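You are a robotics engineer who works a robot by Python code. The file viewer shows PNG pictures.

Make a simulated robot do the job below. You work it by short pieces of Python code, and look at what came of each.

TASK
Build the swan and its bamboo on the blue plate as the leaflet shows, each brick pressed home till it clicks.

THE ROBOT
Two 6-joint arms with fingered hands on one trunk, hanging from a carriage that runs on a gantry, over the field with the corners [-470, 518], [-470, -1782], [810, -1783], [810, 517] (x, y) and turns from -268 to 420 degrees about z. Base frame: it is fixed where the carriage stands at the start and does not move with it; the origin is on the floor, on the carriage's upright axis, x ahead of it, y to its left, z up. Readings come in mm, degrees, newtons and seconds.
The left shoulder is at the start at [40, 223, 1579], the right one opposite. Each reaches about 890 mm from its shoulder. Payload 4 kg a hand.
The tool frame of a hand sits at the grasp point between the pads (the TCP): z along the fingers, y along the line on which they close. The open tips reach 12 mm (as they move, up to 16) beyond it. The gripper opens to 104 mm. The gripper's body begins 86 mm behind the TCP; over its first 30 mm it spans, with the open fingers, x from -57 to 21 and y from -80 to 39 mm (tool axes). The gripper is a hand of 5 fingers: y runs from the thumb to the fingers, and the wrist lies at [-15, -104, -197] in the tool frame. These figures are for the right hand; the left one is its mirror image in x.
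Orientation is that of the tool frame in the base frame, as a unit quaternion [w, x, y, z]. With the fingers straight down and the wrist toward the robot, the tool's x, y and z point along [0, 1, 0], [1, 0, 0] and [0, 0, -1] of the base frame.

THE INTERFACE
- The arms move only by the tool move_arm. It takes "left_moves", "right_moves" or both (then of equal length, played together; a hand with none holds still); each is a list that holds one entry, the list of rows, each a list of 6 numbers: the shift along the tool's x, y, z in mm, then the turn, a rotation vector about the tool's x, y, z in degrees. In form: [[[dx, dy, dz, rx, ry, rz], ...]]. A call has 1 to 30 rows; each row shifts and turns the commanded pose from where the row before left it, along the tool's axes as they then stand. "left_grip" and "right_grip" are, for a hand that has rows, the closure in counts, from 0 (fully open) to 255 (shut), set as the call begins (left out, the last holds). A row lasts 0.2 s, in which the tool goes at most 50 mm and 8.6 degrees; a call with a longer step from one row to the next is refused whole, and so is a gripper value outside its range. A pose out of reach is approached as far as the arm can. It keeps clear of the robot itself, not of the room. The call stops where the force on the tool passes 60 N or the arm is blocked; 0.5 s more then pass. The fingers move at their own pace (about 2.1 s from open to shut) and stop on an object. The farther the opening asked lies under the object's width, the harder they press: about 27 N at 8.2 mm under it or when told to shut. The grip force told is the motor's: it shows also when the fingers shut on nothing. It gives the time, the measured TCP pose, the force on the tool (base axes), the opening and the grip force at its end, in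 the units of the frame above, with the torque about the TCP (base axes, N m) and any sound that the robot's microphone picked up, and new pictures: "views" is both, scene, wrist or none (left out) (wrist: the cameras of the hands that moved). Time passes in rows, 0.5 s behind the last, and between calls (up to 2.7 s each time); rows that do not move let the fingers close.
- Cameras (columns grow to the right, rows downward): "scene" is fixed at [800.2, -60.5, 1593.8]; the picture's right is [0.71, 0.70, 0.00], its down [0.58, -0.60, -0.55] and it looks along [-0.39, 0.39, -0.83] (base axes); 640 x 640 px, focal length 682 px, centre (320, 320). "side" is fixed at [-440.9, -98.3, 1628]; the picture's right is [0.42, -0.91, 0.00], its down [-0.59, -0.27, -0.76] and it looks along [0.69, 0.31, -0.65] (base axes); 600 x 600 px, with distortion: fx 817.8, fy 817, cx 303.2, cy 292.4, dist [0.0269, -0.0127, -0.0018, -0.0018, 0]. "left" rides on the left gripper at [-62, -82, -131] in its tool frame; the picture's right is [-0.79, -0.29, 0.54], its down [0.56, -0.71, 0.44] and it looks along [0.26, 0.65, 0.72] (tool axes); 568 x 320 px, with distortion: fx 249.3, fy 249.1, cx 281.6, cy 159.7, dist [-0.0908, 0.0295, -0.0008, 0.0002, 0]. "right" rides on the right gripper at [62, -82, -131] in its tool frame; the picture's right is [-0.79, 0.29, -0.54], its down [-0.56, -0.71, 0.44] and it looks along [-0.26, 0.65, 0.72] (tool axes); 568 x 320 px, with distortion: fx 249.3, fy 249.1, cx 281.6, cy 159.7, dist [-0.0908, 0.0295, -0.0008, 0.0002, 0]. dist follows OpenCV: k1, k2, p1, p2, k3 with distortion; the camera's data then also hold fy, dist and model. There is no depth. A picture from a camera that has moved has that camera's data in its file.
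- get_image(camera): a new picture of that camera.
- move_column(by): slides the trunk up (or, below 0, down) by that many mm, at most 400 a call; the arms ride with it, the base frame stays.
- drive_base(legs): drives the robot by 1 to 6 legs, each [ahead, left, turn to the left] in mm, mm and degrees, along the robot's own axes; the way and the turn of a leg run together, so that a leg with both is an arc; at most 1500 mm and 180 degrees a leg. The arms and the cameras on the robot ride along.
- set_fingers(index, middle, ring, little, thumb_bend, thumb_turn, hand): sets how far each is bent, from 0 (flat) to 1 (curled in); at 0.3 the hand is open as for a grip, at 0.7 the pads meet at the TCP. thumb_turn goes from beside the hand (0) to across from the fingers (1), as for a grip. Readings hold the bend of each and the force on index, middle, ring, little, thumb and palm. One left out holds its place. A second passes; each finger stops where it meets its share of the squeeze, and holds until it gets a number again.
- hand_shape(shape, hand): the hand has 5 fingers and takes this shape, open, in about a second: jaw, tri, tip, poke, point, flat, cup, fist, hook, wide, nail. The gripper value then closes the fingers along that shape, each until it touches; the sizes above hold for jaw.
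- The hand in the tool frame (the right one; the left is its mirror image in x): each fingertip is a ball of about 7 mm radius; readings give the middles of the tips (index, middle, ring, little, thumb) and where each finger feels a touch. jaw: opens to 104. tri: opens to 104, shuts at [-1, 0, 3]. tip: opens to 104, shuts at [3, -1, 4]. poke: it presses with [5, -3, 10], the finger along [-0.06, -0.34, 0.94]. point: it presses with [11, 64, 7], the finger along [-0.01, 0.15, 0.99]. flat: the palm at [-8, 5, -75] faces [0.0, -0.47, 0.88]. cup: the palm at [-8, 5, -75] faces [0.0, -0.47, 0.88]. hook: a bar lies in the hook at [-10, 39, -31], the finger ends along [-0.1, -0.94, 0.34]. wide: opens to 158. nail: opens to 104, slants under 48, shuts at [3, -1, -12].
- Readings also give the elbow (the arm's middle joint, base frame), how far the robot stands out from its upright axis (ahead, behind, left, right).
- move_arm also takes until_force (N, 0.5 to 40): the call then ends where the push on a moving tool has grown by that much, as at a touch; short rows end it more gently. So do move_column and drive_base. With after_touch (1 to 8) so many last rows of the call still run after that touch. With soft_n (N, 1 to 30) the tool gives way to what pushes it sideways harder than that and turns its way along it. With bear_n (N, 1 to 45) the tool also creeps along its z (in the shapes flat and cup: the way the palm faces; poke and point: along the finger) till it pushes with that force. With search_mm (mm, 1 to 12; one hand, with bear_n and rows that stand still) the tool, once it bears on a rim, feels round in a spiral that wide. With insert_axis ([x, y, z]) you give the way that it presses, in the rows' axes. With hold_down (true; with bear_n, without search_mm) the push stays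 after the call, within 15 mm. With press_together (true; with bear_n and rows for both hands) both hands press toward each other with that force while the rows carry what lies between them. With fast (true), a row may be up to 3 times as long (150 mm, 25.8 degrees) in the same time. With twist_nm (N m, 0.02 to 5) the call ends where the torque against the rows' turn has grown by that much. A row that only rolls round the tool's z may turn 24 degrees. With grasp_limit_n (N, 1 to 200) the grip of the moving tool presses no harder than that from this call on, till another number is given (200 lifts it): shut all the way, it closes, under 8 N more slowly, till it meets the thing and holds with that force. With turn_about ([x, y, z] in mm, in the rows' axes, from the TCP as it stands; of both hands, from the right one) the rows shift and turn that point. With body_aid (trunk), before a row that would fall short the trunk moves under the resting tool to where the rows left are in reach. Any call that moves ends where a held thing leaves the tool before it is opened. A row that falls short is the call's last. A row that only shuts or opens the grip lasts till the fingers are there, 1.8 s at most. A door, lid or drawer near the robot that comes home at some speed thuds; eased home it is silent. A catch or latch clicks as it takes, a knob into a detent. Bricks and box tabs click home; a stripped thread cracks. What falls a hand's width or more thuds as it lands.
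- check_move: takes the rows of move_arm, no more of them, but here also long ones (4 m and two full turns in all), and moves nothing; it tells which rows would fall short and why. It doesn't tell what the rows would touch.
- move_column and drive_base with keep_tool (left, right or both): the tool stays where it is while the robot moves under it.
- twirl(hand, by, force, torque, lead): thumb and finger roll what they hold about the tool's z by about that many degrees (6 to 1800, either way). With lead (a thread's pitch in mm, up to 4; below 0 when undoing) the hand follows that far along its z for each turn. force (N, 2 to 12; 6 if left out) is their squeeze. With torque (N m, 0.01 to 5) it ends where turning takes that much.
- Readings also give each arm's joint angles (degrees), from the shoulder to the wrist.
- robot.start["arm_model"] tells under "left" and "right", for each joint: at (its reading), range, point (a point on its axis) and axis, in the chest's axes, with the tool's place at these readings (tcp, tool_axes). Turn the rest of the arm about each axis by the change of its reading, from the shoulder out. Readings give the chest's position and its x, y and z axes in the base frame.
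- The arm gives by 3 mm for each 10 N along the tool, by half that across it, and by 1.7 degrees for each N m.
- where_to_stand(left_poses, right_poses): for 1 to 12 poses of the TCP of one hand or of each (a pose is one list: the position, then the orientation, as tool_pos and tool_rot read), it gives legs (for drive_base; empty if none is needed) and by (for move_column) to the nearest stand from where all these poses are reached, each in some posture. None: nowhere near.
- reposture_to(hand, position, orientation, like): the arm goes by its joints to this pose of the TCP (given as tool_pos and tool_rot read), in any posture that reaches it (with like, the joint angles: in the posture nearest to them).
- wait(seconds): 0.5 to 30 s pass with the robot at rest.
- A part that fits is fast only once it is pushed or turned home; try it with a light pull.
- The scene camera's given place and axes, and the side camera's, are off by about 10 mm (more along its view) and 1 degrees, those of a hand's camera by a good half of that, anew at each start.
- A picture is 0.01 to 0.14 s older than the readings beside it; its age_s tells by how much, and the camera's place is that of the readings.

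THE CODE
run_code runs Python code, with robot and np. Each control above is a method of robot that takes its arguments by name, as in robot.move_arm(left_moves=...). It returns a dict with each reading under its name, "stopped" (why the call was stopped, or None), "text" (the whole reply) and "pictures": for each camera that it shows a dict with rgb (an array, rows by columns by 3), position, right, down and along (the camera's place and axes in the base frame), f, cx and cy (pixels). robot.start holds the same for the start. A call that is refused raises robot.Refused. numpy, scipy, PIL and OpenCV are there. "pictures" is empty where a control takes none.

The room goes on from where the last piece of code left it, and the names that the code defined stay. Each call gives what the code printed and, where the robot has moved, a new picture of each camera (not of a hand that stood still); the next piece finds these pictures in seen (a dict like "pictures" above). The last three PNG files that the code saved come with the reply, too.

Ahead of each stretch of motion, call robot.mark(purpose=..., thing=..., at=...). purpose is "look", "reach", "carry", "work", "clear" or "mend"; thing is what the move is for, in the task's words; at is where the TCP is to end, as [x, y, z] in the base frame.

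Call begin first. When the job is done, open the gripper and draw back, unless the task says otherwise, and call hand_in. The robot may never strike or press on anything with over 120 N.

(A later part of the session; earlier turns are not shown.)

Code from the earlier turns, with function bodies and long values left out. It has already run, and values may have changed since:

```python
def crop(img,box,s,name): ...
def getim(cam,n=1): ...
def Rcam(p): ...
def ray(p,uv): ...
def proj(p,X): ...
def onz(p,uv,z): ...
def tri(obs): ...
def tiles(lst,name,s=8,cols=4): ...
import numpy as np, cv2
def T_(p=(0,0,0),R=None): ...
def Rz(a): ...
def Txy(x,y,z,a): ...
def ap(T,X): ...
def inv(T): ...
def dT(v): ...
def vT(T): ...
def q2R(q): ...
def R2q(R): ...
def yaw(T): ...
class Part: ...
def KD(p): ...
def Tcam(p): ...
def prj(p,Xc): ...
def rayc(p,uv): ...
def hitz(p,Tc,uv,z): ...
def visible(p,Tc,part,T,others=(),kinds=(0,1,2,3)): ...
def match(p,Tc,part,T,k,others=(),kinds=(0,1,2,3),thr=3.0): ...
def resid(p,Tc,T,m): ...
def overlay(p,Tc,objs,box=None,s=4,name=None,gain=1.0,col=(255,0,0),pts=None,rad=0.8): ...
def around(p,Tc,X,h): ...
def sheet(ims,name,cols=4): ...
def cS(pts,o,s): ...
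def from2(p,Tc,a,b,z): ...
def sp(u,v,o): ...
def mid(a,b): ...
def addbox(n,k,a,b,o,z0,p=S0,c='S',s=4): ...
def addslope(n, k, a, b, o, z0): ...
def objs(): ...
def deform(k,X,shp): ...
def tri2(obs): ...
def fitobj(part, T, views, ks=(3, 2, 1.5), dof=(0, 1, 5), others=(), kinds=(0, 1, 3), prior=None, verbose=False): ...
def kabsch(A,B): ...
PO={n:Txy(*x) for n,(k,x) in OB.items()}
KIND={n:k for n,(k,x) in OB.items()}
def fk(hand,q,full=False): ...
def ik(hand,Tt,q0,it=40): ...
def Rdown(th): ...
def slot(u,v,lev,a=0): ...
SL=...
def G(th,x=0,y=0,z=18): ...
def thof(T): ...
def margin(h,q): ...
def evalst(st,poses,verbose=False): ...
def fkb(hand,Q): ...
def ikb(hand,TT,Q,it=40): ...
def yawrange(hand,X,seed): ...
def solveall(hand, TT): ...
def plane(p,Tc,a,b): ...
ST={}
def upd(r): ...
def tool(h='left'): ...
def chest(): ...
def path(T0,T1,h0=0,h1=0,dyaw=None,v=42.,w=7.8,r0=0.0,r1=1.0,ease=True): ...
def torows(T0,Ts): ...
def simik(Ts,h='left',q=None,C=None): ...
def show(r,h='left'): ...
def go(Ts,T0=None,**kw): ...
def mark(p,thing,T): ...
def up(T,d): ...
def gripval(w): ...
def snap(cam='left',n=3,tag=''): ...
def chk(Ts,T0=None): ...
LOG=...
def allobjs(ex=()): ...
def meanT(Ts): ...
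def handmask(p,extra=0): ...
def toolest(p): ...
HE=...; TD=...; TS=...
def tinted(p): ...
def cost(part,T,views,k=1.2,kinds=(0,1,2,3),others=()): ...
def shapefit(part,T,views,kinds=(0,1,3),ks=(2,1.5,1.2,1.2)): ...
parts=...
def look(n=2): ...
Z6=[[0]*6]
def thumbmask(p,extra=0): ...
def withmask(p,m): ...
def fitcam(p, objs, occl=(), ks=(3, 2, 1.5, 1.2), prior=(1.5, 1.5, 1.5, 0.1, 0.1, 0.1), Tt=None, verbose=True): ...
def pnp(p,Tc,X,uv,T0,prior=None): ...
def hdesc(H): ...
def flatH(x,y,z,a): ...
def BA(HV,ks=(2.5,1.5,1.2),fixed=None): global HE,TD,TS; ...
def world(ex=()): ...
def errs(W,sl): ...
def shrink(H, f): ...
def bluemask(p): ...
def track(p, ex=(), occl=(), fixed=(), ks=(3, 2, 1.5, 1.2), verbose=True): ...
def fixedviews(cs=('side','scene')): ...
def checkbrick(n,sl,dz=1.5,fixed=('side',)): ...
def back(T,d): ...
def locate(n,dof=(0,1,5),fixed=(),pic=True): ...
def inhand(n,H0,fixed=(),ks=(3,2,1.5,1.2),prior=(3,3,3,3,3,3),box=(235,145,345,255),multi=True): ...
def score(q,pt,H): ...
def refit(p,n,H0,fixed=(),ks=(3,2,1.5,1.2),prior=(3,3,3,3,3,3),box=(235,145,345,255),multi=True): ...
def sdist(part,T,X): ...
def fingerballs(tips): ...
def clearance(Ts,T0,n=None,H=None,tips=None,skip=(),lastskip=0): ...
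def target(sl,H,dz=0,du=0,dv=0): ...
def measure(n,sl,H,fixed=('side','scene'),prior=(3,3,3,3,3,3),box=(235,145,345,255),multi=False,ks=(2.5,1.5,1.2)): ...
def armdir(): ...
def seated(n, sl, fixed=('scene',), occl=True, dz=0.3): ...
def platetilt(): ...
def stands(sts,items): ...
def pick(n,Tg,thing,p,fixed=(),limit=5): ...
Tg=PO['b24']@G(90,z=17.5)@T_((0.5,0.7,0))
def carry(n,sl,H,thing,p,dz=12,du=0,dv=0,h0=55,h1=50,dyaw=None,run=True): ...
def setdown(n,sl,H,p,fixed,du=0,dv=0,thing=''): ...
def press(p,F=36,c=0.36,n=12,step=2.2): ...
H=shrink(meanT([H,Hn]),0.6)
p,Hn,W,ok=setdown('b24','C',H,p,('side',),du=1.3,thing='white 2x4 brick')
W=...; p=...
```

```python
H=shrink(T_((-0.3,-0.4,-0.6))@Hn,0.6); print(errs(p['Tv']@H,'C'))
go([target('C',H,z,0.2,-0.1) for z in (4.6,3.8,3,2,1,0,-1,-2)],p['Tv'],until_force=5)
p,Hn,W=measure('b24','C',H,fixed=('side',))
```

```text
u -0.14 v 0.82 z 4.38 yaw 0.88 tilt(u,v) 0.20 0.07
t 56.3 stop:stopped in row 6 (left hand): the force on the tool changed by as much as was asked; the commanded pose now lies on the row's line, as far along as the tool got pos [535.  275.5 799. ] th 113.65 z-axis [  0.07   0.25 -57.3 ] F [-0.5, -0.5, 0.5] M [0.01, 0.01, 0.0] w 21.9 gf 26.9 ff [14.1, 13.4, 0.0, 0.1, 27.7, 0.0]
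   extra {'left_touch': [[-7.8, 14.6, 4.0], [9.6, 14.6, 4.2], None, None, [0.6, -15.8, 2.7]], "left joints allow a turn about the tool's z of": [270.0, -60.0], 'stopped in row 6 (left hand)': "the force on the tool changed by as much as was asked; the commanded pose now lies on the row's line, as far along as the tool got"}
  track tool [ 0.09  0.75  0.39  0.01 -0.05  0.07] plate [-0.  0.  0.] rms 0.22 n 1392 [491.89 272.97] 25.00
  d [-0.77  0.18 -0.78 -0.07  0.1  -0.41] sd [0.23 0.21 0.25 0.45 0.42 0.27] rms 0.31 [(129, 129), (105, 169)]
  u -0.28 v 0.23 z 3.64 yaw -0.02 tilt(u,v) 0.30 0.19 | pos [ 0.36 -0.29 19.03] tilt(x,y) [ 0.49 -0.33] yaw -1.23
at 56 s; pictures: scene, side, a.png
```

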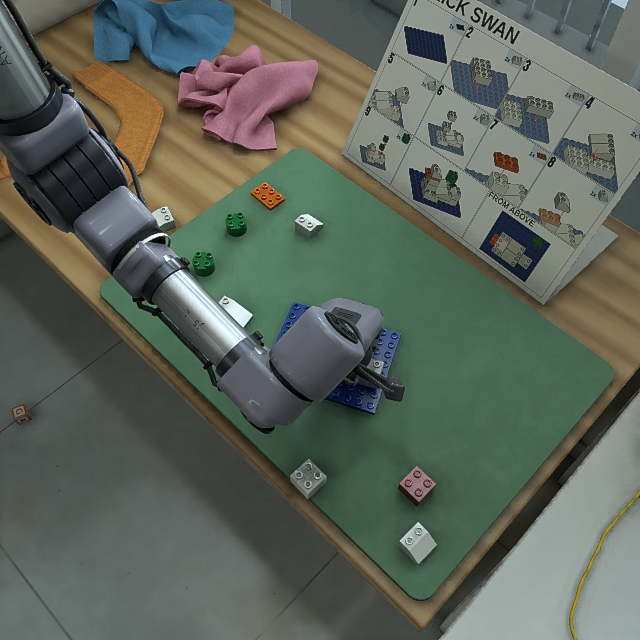

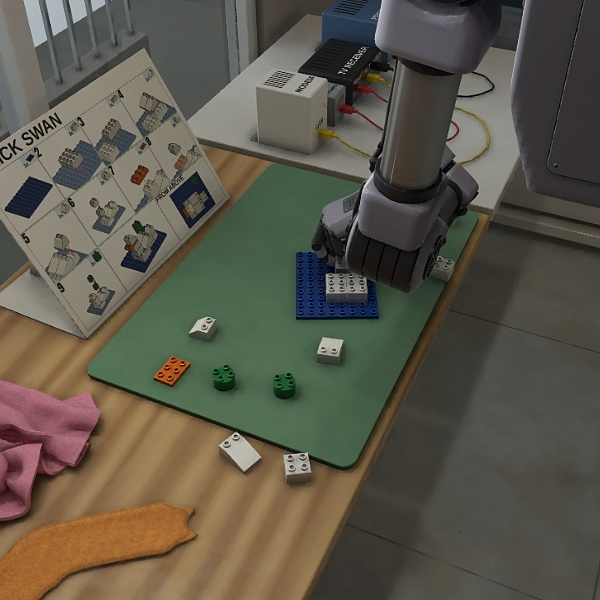

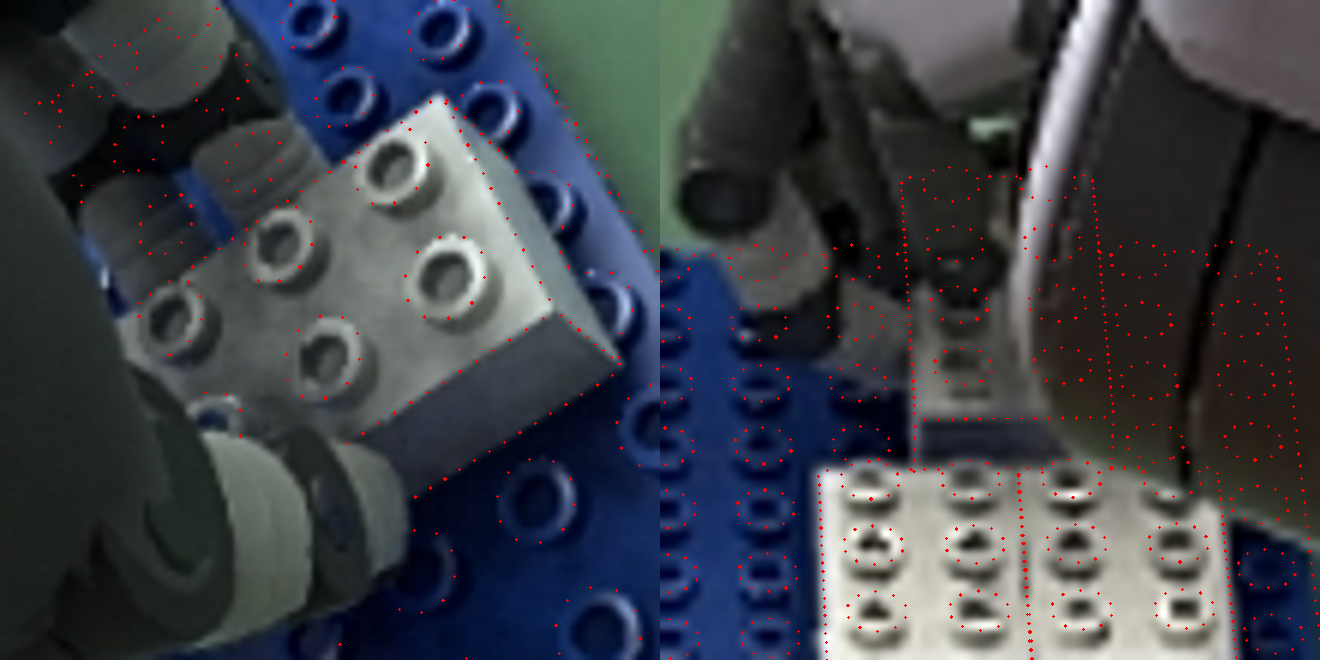

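```python
r=press(p,37); p,W=seated('b24','C',fixed=('side',))
```

```text
t 59.3 stop:stopped in row 12 (left hand): the force on the tool changed by as much as was asked; the commanded pose now lies on the row's line, as far along as the tool got pos [532.2 275.7 794.1] th 113.77 z-axis [  0.31   0.77 -57.29] F [0.1, -0.6, 6.1] M [0.03, 0.09, 0.0] w 22.8 gf 26.9 ff [13.1, 13.5, 0.0, 0.0, 27.1, 0.0]
   extra {'left_touch': [[-7.4, 13.3, 3.3], [9.8, 13.8, 2.4], None, None, [0.0, -17.0, 3.5]], "left joints allow a turn about the tool's z of": [270.0, -60.0], 'stopped in row 12 (left hand)': "the force on the tool changed by as much as was asked; the commanded pose now lies on the row's line, as far along as the tool got"}
[[-7.0, 18.1, 2.6], [10.1, 18.3, 3.4], [27.1, -3.8, -66.5], [43.2, -7.4, -70.2], [0.0, -22.2, 3.0]]
  track tool [ 0.72  0.25 -0.44 -0.02 -0.11  0.02] plate [-0.01  0.01  0.01] rms 0.24 n 1357 [491.88 272.99] 25.01
  d [0.16 1.03 1.89 0.21 0.56 0.32] sd [0.31 0.25 0.29 0.53 0.57 0.38] rms 0.34 [(91, 131), (95, 167)]
  u 0.58 v 0.87 z 2.19 yaw 0.32 tilt(u,v) 0.42 -0.42 | pos [-2.09 -0.54 14.64] tilt(x,y) [ 1.14 -0.17] yaw -1.67
at 59 s; pictures: scene, left, side, a.png
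```

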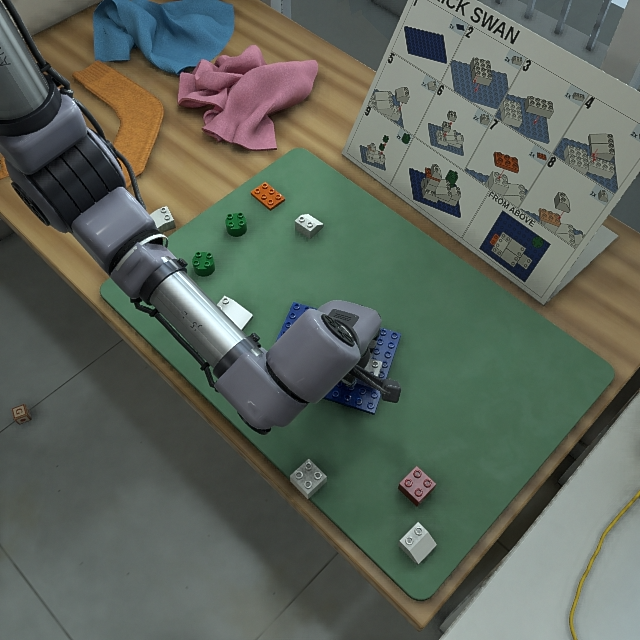

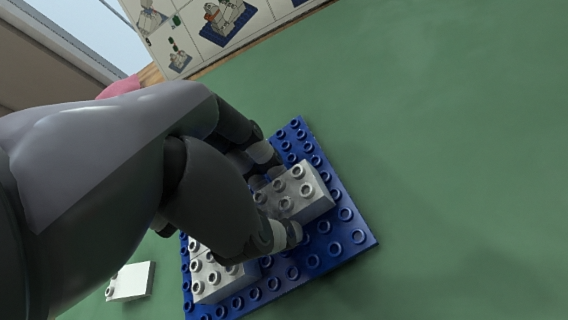

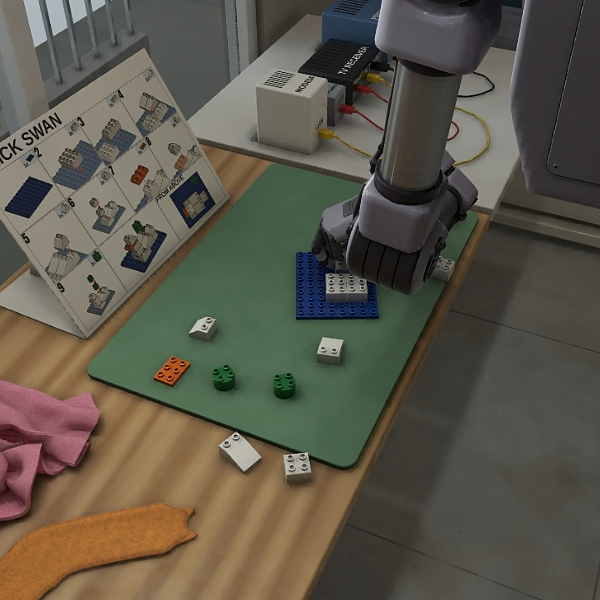

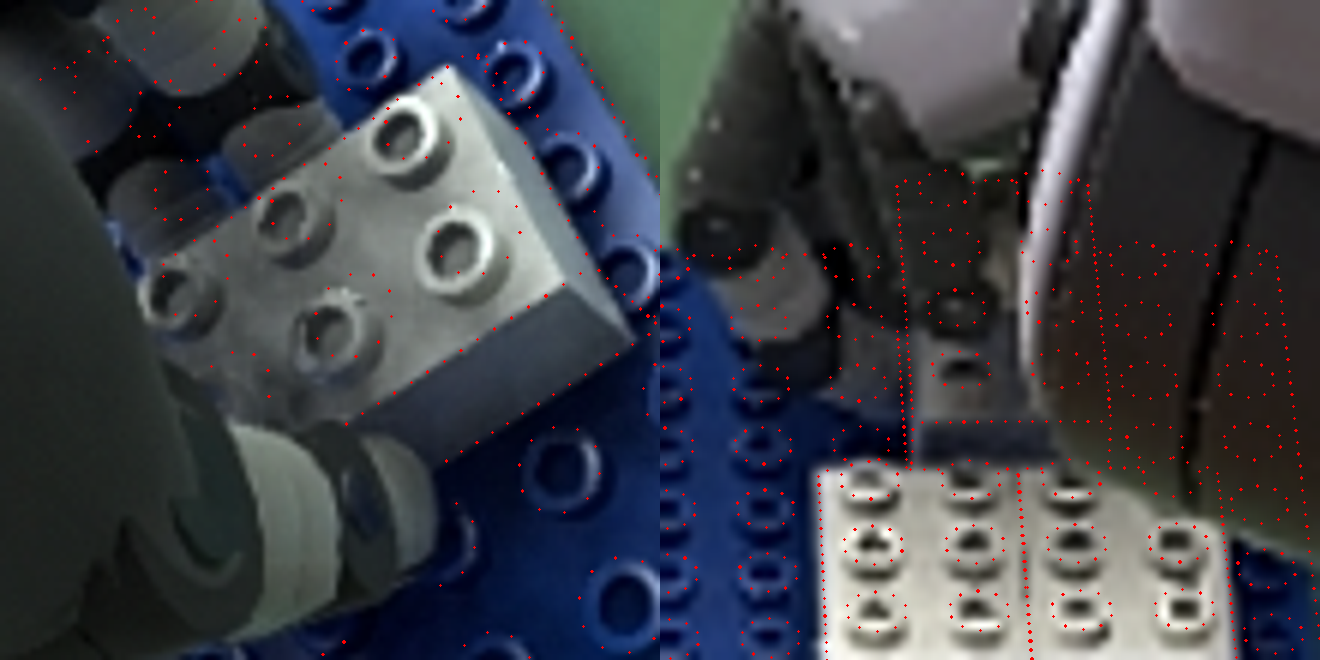

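```python
p,W=seated('b24','C',fixed=('side',),dz=3.4)
T0=p['Tv']; Wb=PO['plate']@SL['C']
Tp=up(Wb@G(90,z=23.7+10.5)@T_((-2.3,-1.5,0)),3.4+4)
mark('work','white 2x4 brick',up(Tp,-7.4))
go([up(T0,2.5),up(T0,6),up(T0,16),up(T0,27)],T0,left_grip=gripval(42))
p,W=seated('b24','C',fixed=('side',),dz=3.4)
```

```text
track tool [ 0.71  0.26 -0.45 -0.02 -0.11  0.02] plate [-0.01  0.01  0.  ] rms 0.24 n 1354 [491.87 272.99] 25.01
  d [ 0.37  0.76 -0.76  0.53 -0.08  0.19] sd [0.3  0.24 0.28 0.49 0.56 0.39] rms 0.37 [(104, 132), (96, 167)]
  u 0.66 v 0.53 z 2.64 yaw 0.19 tilt(u,v) -0.29 -0.45 | pos [-2.19 -0.88 14.17] tilt(x,y) [ 0.43 -0.12] yaw -1.55
t 60.6 stop:None pos [529.9 276.6 819.4] th 113.65 z-axis [  0.02   0.47 -57.3 ] F [0.0, 0.2, -0.3] M [-0.02, -0.01, 0.0] w 43.4 gf 0.0 ff [0.1, 0.0, 0.1, 0.1, 0.1, 0.0]
   extra {"left joints allow a turn about the tool's z of": [260.0, -50.0]}
  track tool [ 1.15  0.16  0.58 -0.   -0.03  0.07] plate [-0.05 -0.   -0.01] rms 0.20 n 1351 [491.83 272.99] 25.00
  d [-0.92  0.54 -1.03  0.   -0.42  0.15] sd [0.27 0.22 0.29 0.58 0.6  0.35] rms 0.42 [(108, 158), (115, 199)]
  u -0.60 v 0.88 z 2.37 yaw 0.15 tilt(u,v) -0.38 0.17 | pos [-2.57 -1.7  40.8 ] tilt(x,y) [-0.15 -0.57] yaw -1.53
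at 61 s; pictures: scene, left, side, a.png
```

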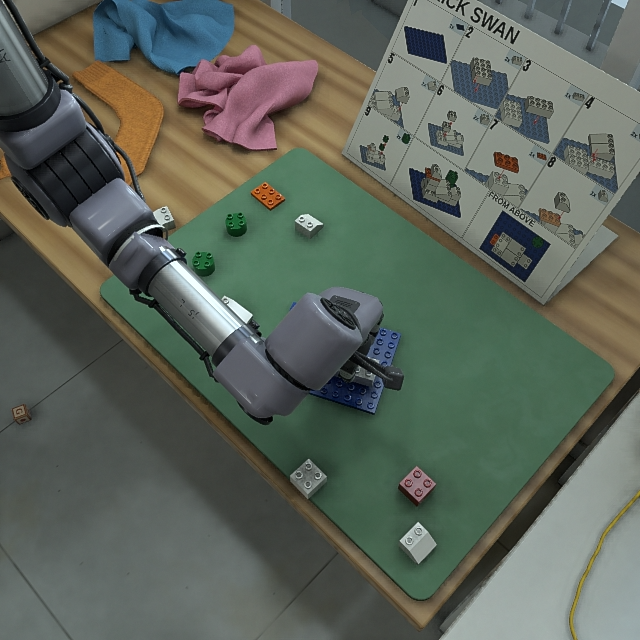

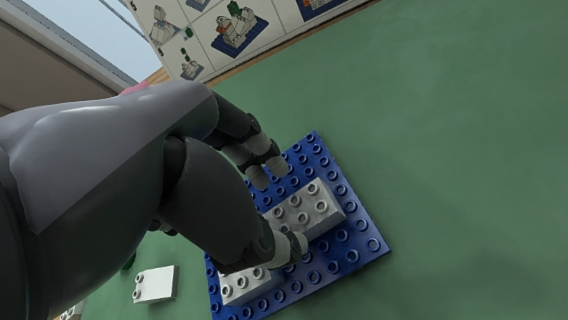

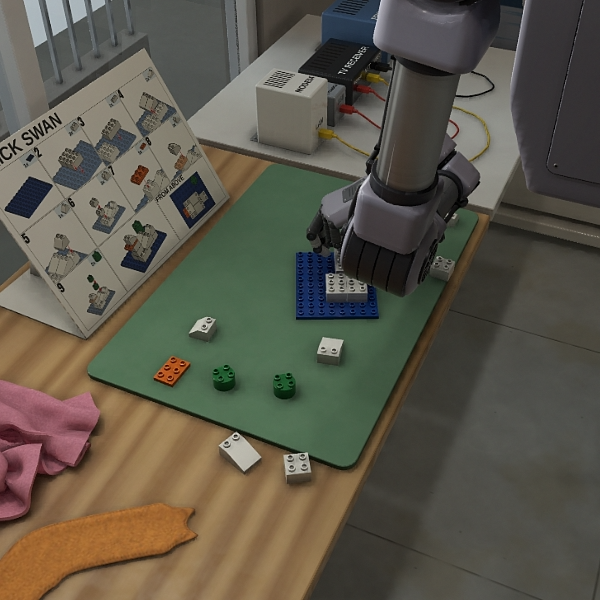

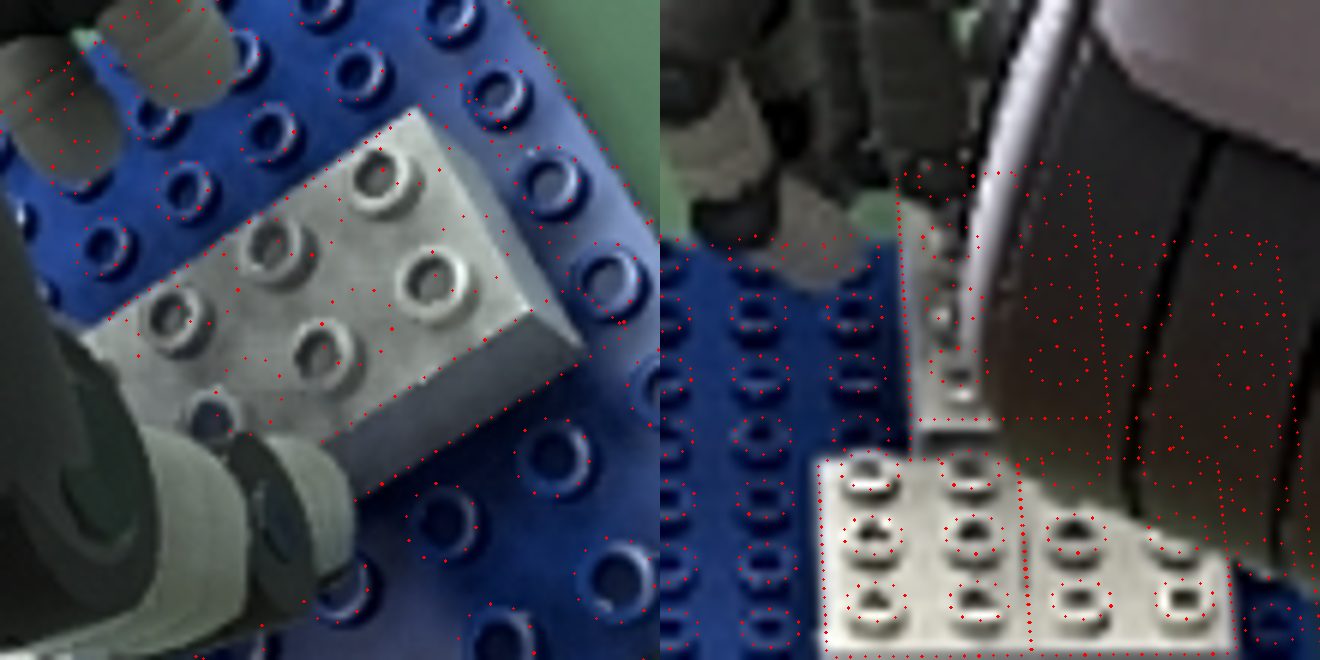

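```python
S3=getim('scene',4); D3=getim('side',4)
a=overlay(p,p['Tv']@HE,[],(210,160,380,310),6,gain=1.4)
b=overlay(S3,TS,[],(330,340,400,410),12,gain=1.4)
sheet([a,b],'a.png')
pp=LOG[-2]
sheet([overlay(x,x['Tv']@HE,[],(190,150,380,320),4,gain=1.4) for x in LOG[-4:] ],'b.png',2)
```

```text
at 61 s; pictures: b.png
```

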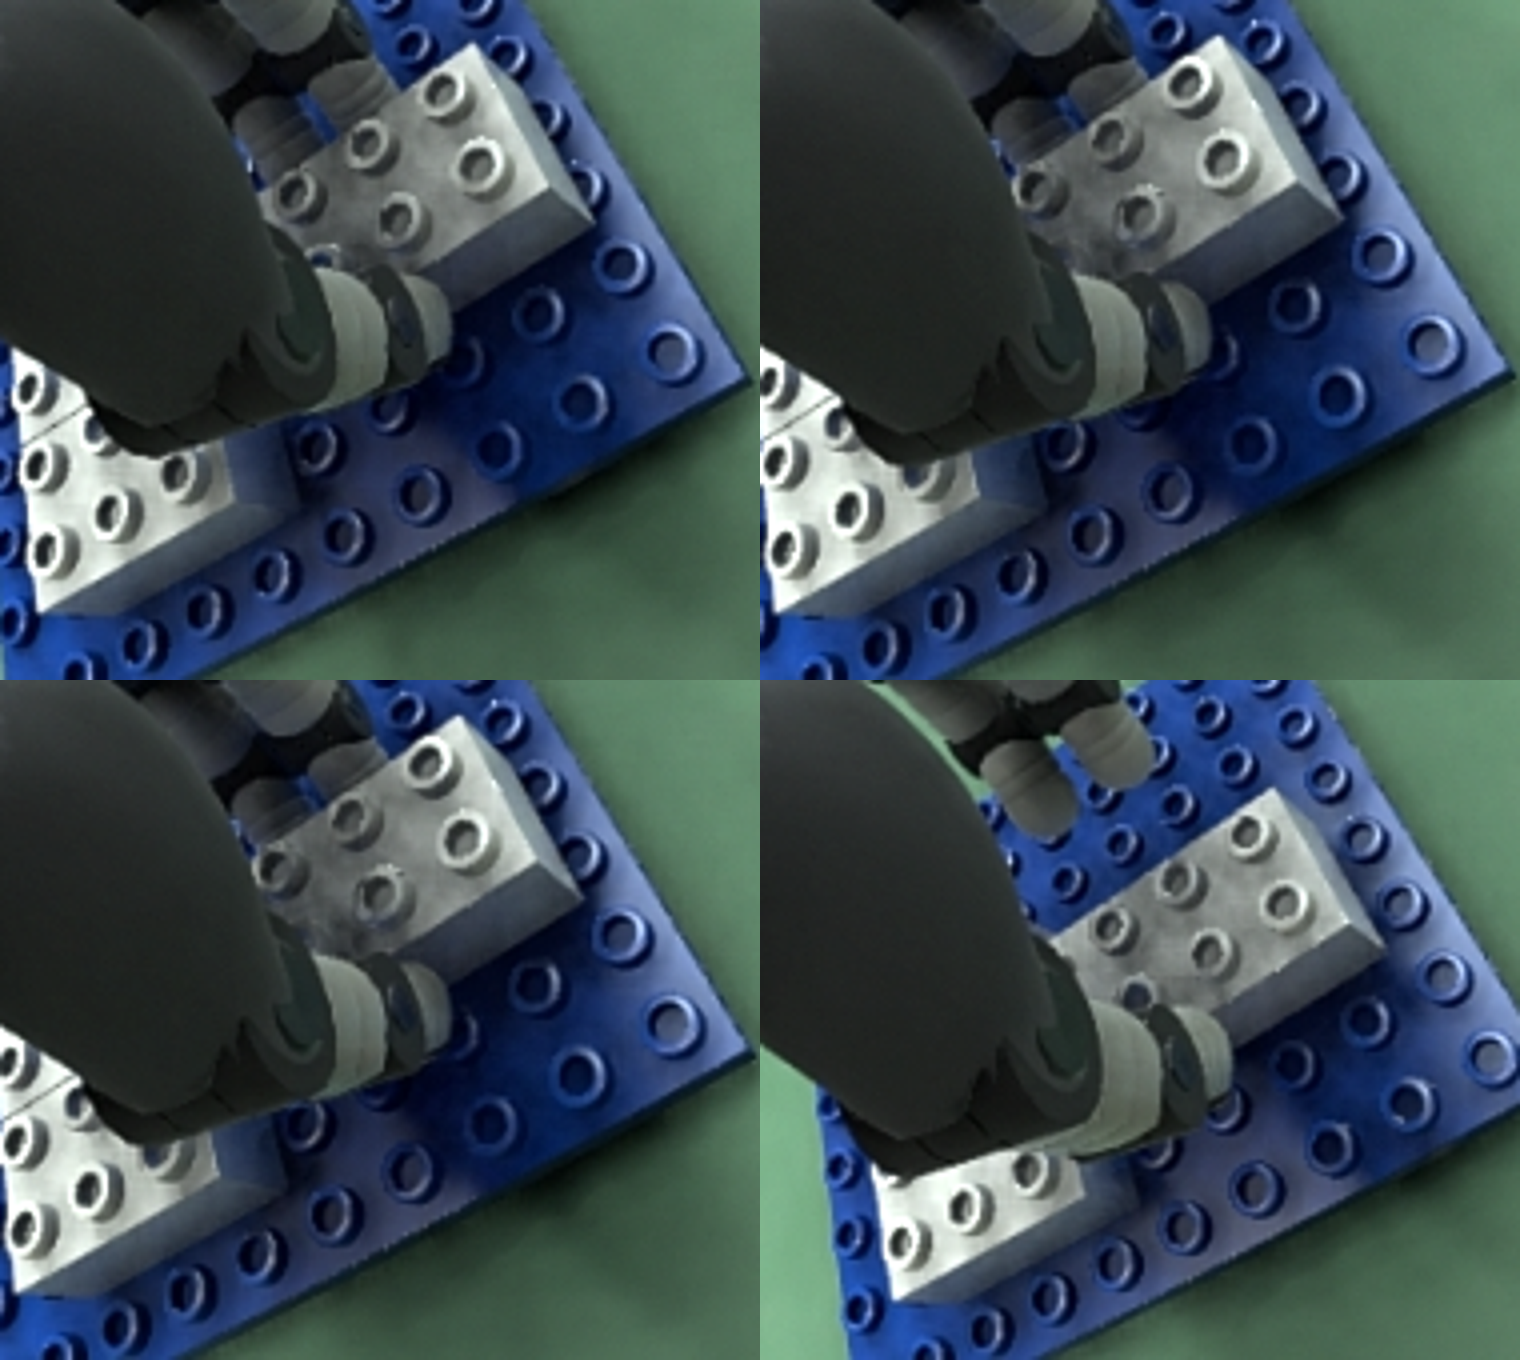

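```python
def cell(i0,i1,j0,j1,lev,a=0): return slot(((i0+i1)/2-4.5)*16,((j0+j1)/2-3.5)*16,lev,a)
SL2={'B':cell(2,4,3,4,0),'A':cell(2,4,1,2,0),'C':cell(5,8,2,3,0),'Wf':cell(4,6,3,4,19.2),'Wn':cell(4,6,1,2,19.2),'T':cell(7,8,2,3,19.2),
 'N1':cell(2,3,2,3,19.2),'N2':cell(2,3,2,3,38.4),'O':cell(1,3,2,3,57.6),'H':cell(2,3,2,3,64.0,180),'G1':cell(7,8,6,7,0),'G2':cell(7,8,6,7,19.2)}
print({k:np.abs(SL[k]-SL2[k]).max() for k in SL}); SL.update(SL2)
q=withmask(p,thumbmask(p)); pt=parts['b24']; c=[]
for du in np.arange(-1,8.1,0.7):
    for dv in np.arange(-2,2.1,0.7):
        Wc=PO['plate']@T_((du,dv,3.4))@SL['C']; c.append((score(q,pt,inv(p['Tv'])@Wc),du,dv,Wc))
c.sort(key=lambda t:-t[0]); print([np.round(t[:3],2) for t in c[:3]])
wo=world(('b24',))
W=fitobj(pt,c[0][3],[(q,p['Tv']@HE),(D3,TD)],ks=(1.5,1.2),dof=range(6),prior=[3]*6,others=wo[-2:],verbose=True); print(errs(W,'C'))
sheet([overlay(q,p['Tv']@HE,[(pt,W)]+wo,(250,160,370,280),6,gain=1.3,rad=1.1),overlay(D3,TD,[(pt,W)]+wo,around(D3,TD,W[:3,3],36),10,gain=1.4,rad=1.1)],'a.png')
```

```text
{'B': np.float64(0.0), 'A': np.float64(0.0), 'C': np.float64(8.0), 'Wf': np.float64(0.0), 'Wn': np.float64(0.0), 'T': np.float64(0.0), 'N1': np.float64(0.0), 'N2': np.float64(0.0), 'O': np.float64(0.0), 'H': np.float64(0.0), 'G1': np.float64(0.0), 'G2': np.float64(0.0)}
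[array([0.54, 1.8 , 0.1 ]), array([0.45, 1.8 , 0.8 ]), array([0.42, 1.1 , 0.1 ])]
  d [-0.76  0.23 -0.57 -0.29  0.7   0.7 ] sd [0.19 0.19 0.28 0.47 0.41 0.26] rms 0.32 [(150, 152), (115, 193)]
u 1.21 v 0.63 z 2.83 yaw 0.70 tilt(u,v) 0.75 -0.02
at 61 s; pictures: a.png
```

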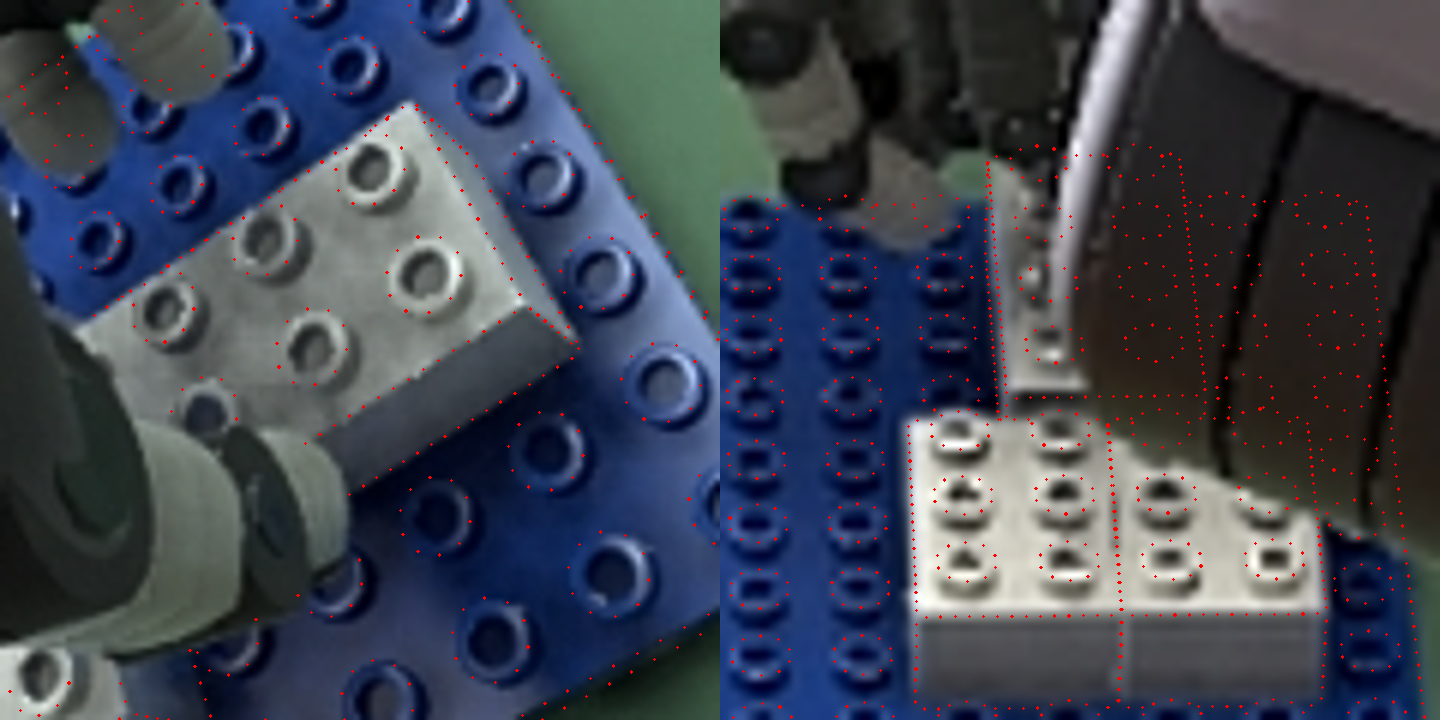

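```python
Tp=up(PO['plate']@T_((1.5,0,0))@SL['C']@G(90,z=23.7+10.5)@T_((-2.3,-1.5,0)),3.4+3.5)
mark('mend','white 2x4 brick',up(Tp,-6.9))
go(path(p['Tv'],Tp,v=2.0,w=2,ease=False),p['Tv'],left_grip=250); print(ST['left_fingertips'])
T0=tool(); ud=PO['plate'][:3,0]
go([up(T0,-k*1.2) for k in range(1,9)],T0,until_force=3)
T0=tool()
go([T_(-ud*a)@T0 for a in (0.7,1.4,2.1,2.6,2.6)],T0,bear_n=4)
p,W=seated('b24','C',fixed=('side',),dz=3.2)
```

```text
t 61.7 stop:None pos [532.7 271.6 816.9] th 115.07 z-axis [  0.05  -0.22 -57.3 ] F [-0.7, -0.6, -0.3] M [0.03, 0.01, -0.02] w 24.9 gf 0.0 ff [0.0, 0.1, 0.1, 0.0, 0.0, 0.1]
   extra {"left joints allow a turn about the tool's z of": [260.0, -50.0]}
[[-7.0, 17.3, 4.4], [10.0, 17.3, 4.2], [26.1, -6.8, -56.2], [42.4, -9.6, -61.1], [-0.1, -20.3, 2.4]]
t 63.0 stop:stopped in row 4 (left hand): the force on the tool changed by as much as was asked; the commanded pose now lies on the row's line, as far along as the tool got pos [532.6 271.1 817. ] th 115.07 z-axis [ -0.06  -0.25 -57.3 ] F [-0.9, 0.0, -0.4] M [-0.02, 0.0, 0.02] w 4.0 gf 12.5 ff [0.0, 0.0, 0.1, 0.0, 0.0, 0.0]
   extra {"left joints allow a turn about the tool's z of": [260.0, -50.0], 'stopped in row 4 (left hand)': "the force on the tool changed by as much as was asked; the commanded pose now lies on the row's line, as far along as the tool got"}
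t 64.2 stop:None pos [531.  271.7 815. ] th 115.07 z-axis [  0.11   0.02 -57.3 ] F [1.4, 0.3, 4.2] M [0.04, -0.03, -0.01] w 2.1 gf 0.0 ff [4.4, 0.1, 0.0, 0.0, 0.0, 0.0]
   extra {'left_touch': [[-8.5, 9.4, 12.2], None, None, None, None], "left joints allow a turn about the tool's z of": [260.0, -50.0]}
  track tool [ 0.6  -0.5  -0.05 -0.06 -0.02  0.07] plate [0.03 0.03 0.02] rms 0.22 n 1469 [491.86 273.02] 25.03
  d [ 0.6   1.65 -1.48 -0.86 -0.75  0.85] sd [0.22 0.21 0.32 0.55 0.43 0.28] rms 0.34 [(139, 158), (82, 162)]
  u 1.24 v 1.25 z 1.72 yaw 0.85 tilt(u,v) -0.32 1.09 | pos [ 1.68  3.85 36.87] tilt(x,y) [-0.08 -1.05] yaw -0.89
at 64 s; pictures: scene, left, side, a.png
```

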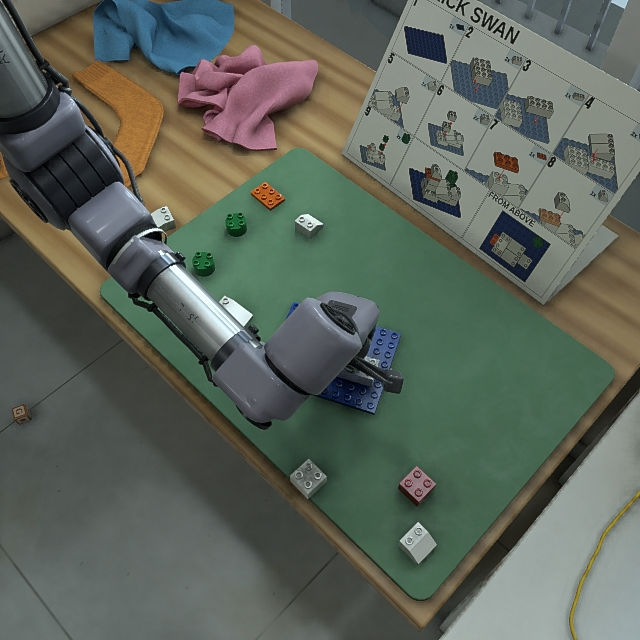

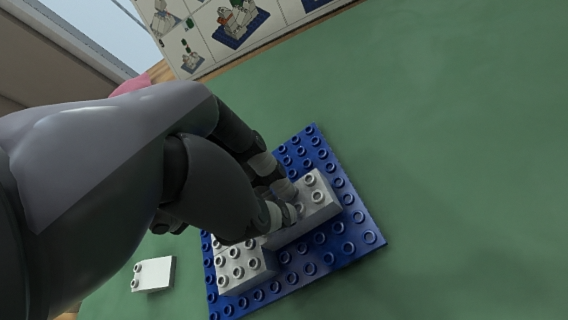

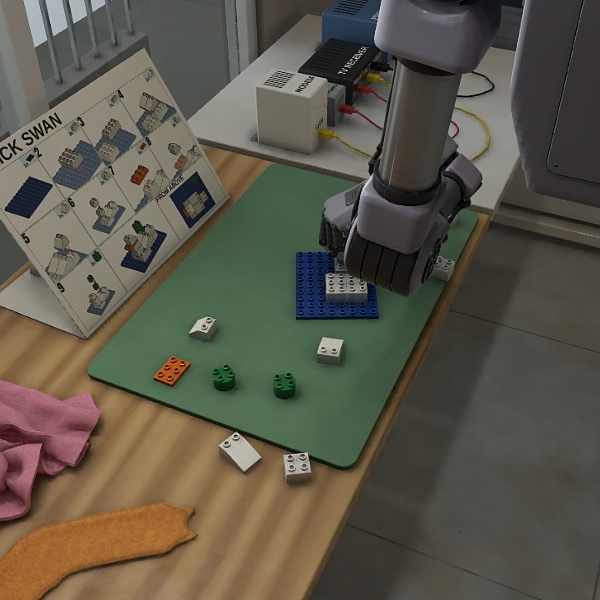

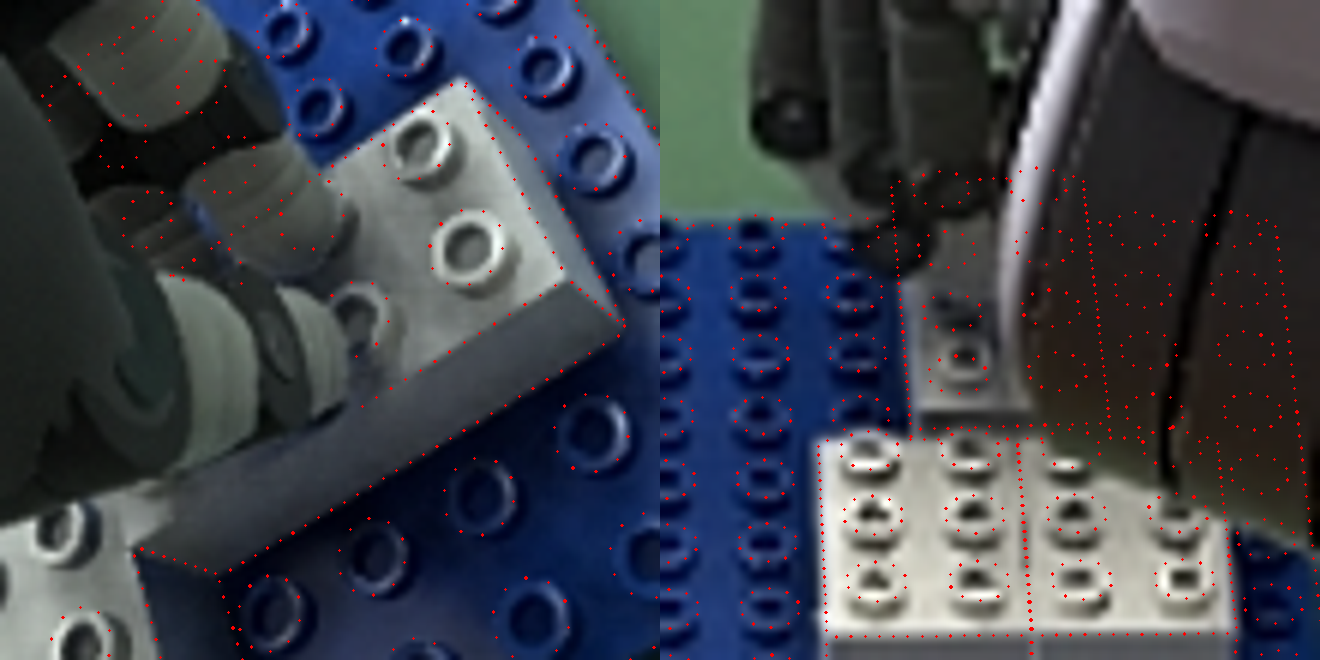

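```python
T0=tool()
go([T_(-ud*a)@T0 for a in (0.8,1.6,2.4,3.2,3.2,3.2)],T0,bear_n=4)
def onray(n,sl,z,p,Winit):
    # pose at a given height over home, flat
    pt=parts[KIND[n]]; q=withmask(p,thumbmask(p)); c=[]
    for du in np.arange(-3,3.1,0.75):
        for dv in np.arange(-3,3.1,0.75):
            Wc=PO['plate']@T_((du,dv,z))@SL[sl]; c.append((score(q,pt,inv(p['Tv'])@Wc),du,dv,Wc))
    c.sort(key=lambda t:-t[0])
    W=fitobj(pt,c[0][3],[(q,p['Tv']@HE)],ks=(1.5,1.2),dof=(0,1,5),prior=[3]*3); print('  at height',z,':',errs(W,sl),'score %.2f'%score(q,pt,inv(p['Tv'])@W)); return W
onray('b24','C',3.4,p,None)
p,W=seated('b24','C',fixed=('side',),dz=3.2); onray('b24','C',3.4,p,None)
```

```text
t 65.7 stop:None pos [527.1 270.5 816.1] th 115.07 z-axis [  0.    0.  -57.3] F [0.1, -0.4, 4.7] M [0.06, -0.01, -0.03] w 2.1 gf 0.0 ff [4.0, 0.3, 0.1, 0.1, 0.0, 0.0]
   extra {'left_mean force': [0.81, 0.44, 4.73], 'left_touch': [[-9.7, 10.0, 12.2], None, None, None, None], 'right_mean force': [-0.29, -0.02, -0.11], "left joints allow a turn about the tool's z of": [260.0, -50.0]}
  at height 3.4 : u 1.48 v 0.68 z 3.40 yaw 0.88 tilt(u,v) 0.00 0.00 score 0.51
  track tool [ 0.33 -0.46 -0.25 -0.01 -0.05  0.05] plate [-0.02 -0.01 -0.01] rms 0.21 n 1453 [491.84 273.01] 25.01
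  d [ 0.8   1.08  0.09 -1.73  0.27  0.83] sd [0.21 0.21 0.34 0.51 0.42 0.27] rms 0.34 [(150, 164), (90, 164)]
  u 1.18 v 0.63 z 3.29 yaw 0.82 tilt(u,v) 0.97 1.46 | pos [-2.75  2.91 35.17] tilt(x,y) [ 1.09 -1.42] yaw -0.79
  at height 3.4 : u 1.49 v 0.75 z 3.40 yaw 0.97 tilt(u,v) 0.00 0.00 score 0.51
at 66 s; pictures: scene, left, side, a.png
```

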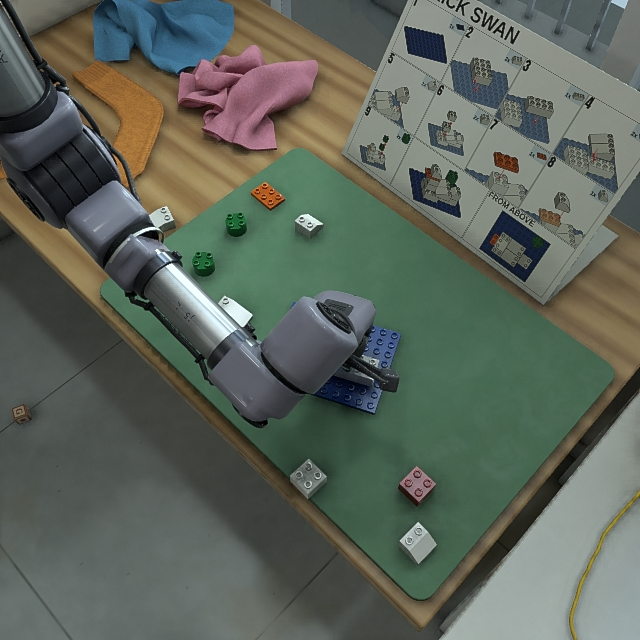

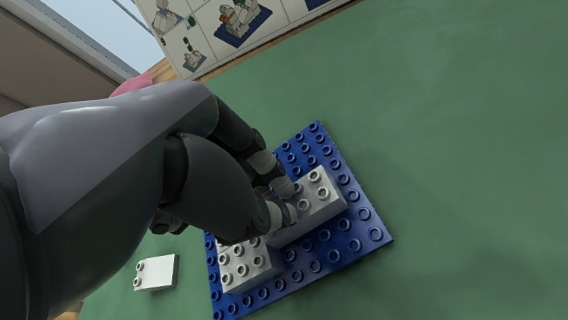

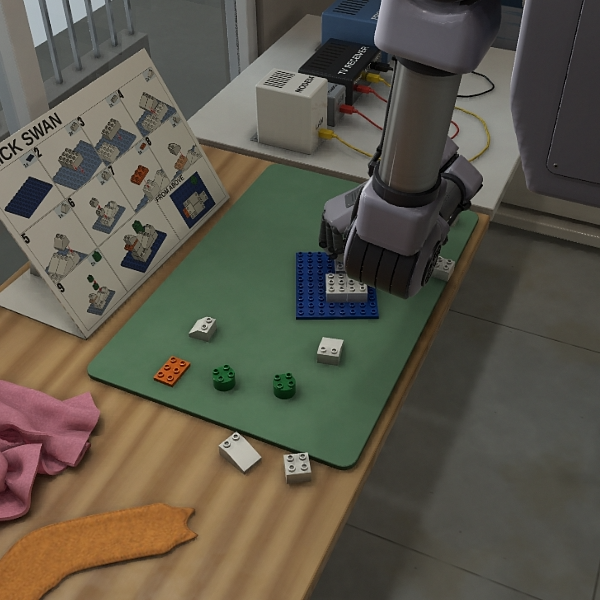

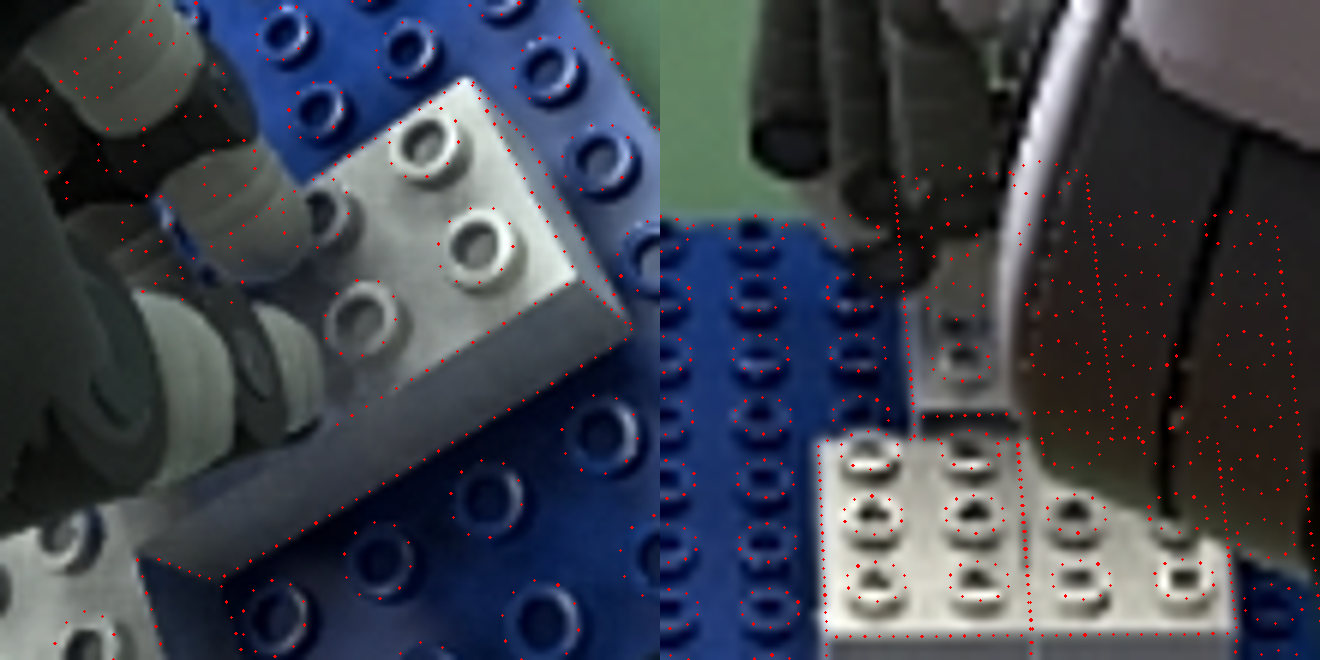

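```python
mark('work','white 2x4 brick',up(p['Tv'],-4))
r=press(p,38,c=0.42,n=13)
p,W=seated('b24','C',fixed=('side',),dz=0.3 if 'heard' in r else 3.2)
```

```text
t 68.8 stop:stopped in row 10 (left hand): the force on the tool changed by as much as was asked; the commanded pose now lies on the row's line, as far along as the tool got pos [523.7 269.1 814.1] th 115.18 z-axis [  0.12   0.5  -57.3 ] F [-1.2, -0.3, 5.7] M [0.05, 0.03, 0.07] w 2.1 gf 0.1 ff [3.7, 0.9, 0.0, 0.0, 1.5, 0.0]
   extra {'left_touch': [[-11.2, 15.7, 12.8], [6.1, 11.9, 12.5], None, None, [1.1, -4.9, 9.4]], "left joints allow a turn about the tool's z of": [260.0, -50.0], 'stopped in row 10 (left hand)': "the force on the tool changed by as much as was asked; the commanded pose now lies on the row's line, as far along as the tool got"}
[[-6.4, 13.9, 6.6], [9.6, 11.1, 5.2], [26.7, -6.9, -54.8], [41.4, -9.8, -61.5], [-1.1, -5.7, 2.5]]
  track tool [ 1.54  0.67  0.57  0.01 -0.07  0.03] plate [ 0.11  0.04 -0.03] rms 0.22 n 1460 [491.95 273.05] 24.98
  d [-1.98  3.25 -0.98  6.26  3.27 -0.11] sd [0.24 0.23 0.32 0.79 0.59 0.31] rms 0.46 [(123, 182), (93, 185)]
  u -0.42 v 3.78 z 2.22 yaw -0.09 tilt(u,v) 0.31 -7.04 | pos [-3.31  5.35 34.97] tilt(x,y) [0.64 6.88] yaw 0.33
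at 69 s; pictures: scene, side, a.png
```

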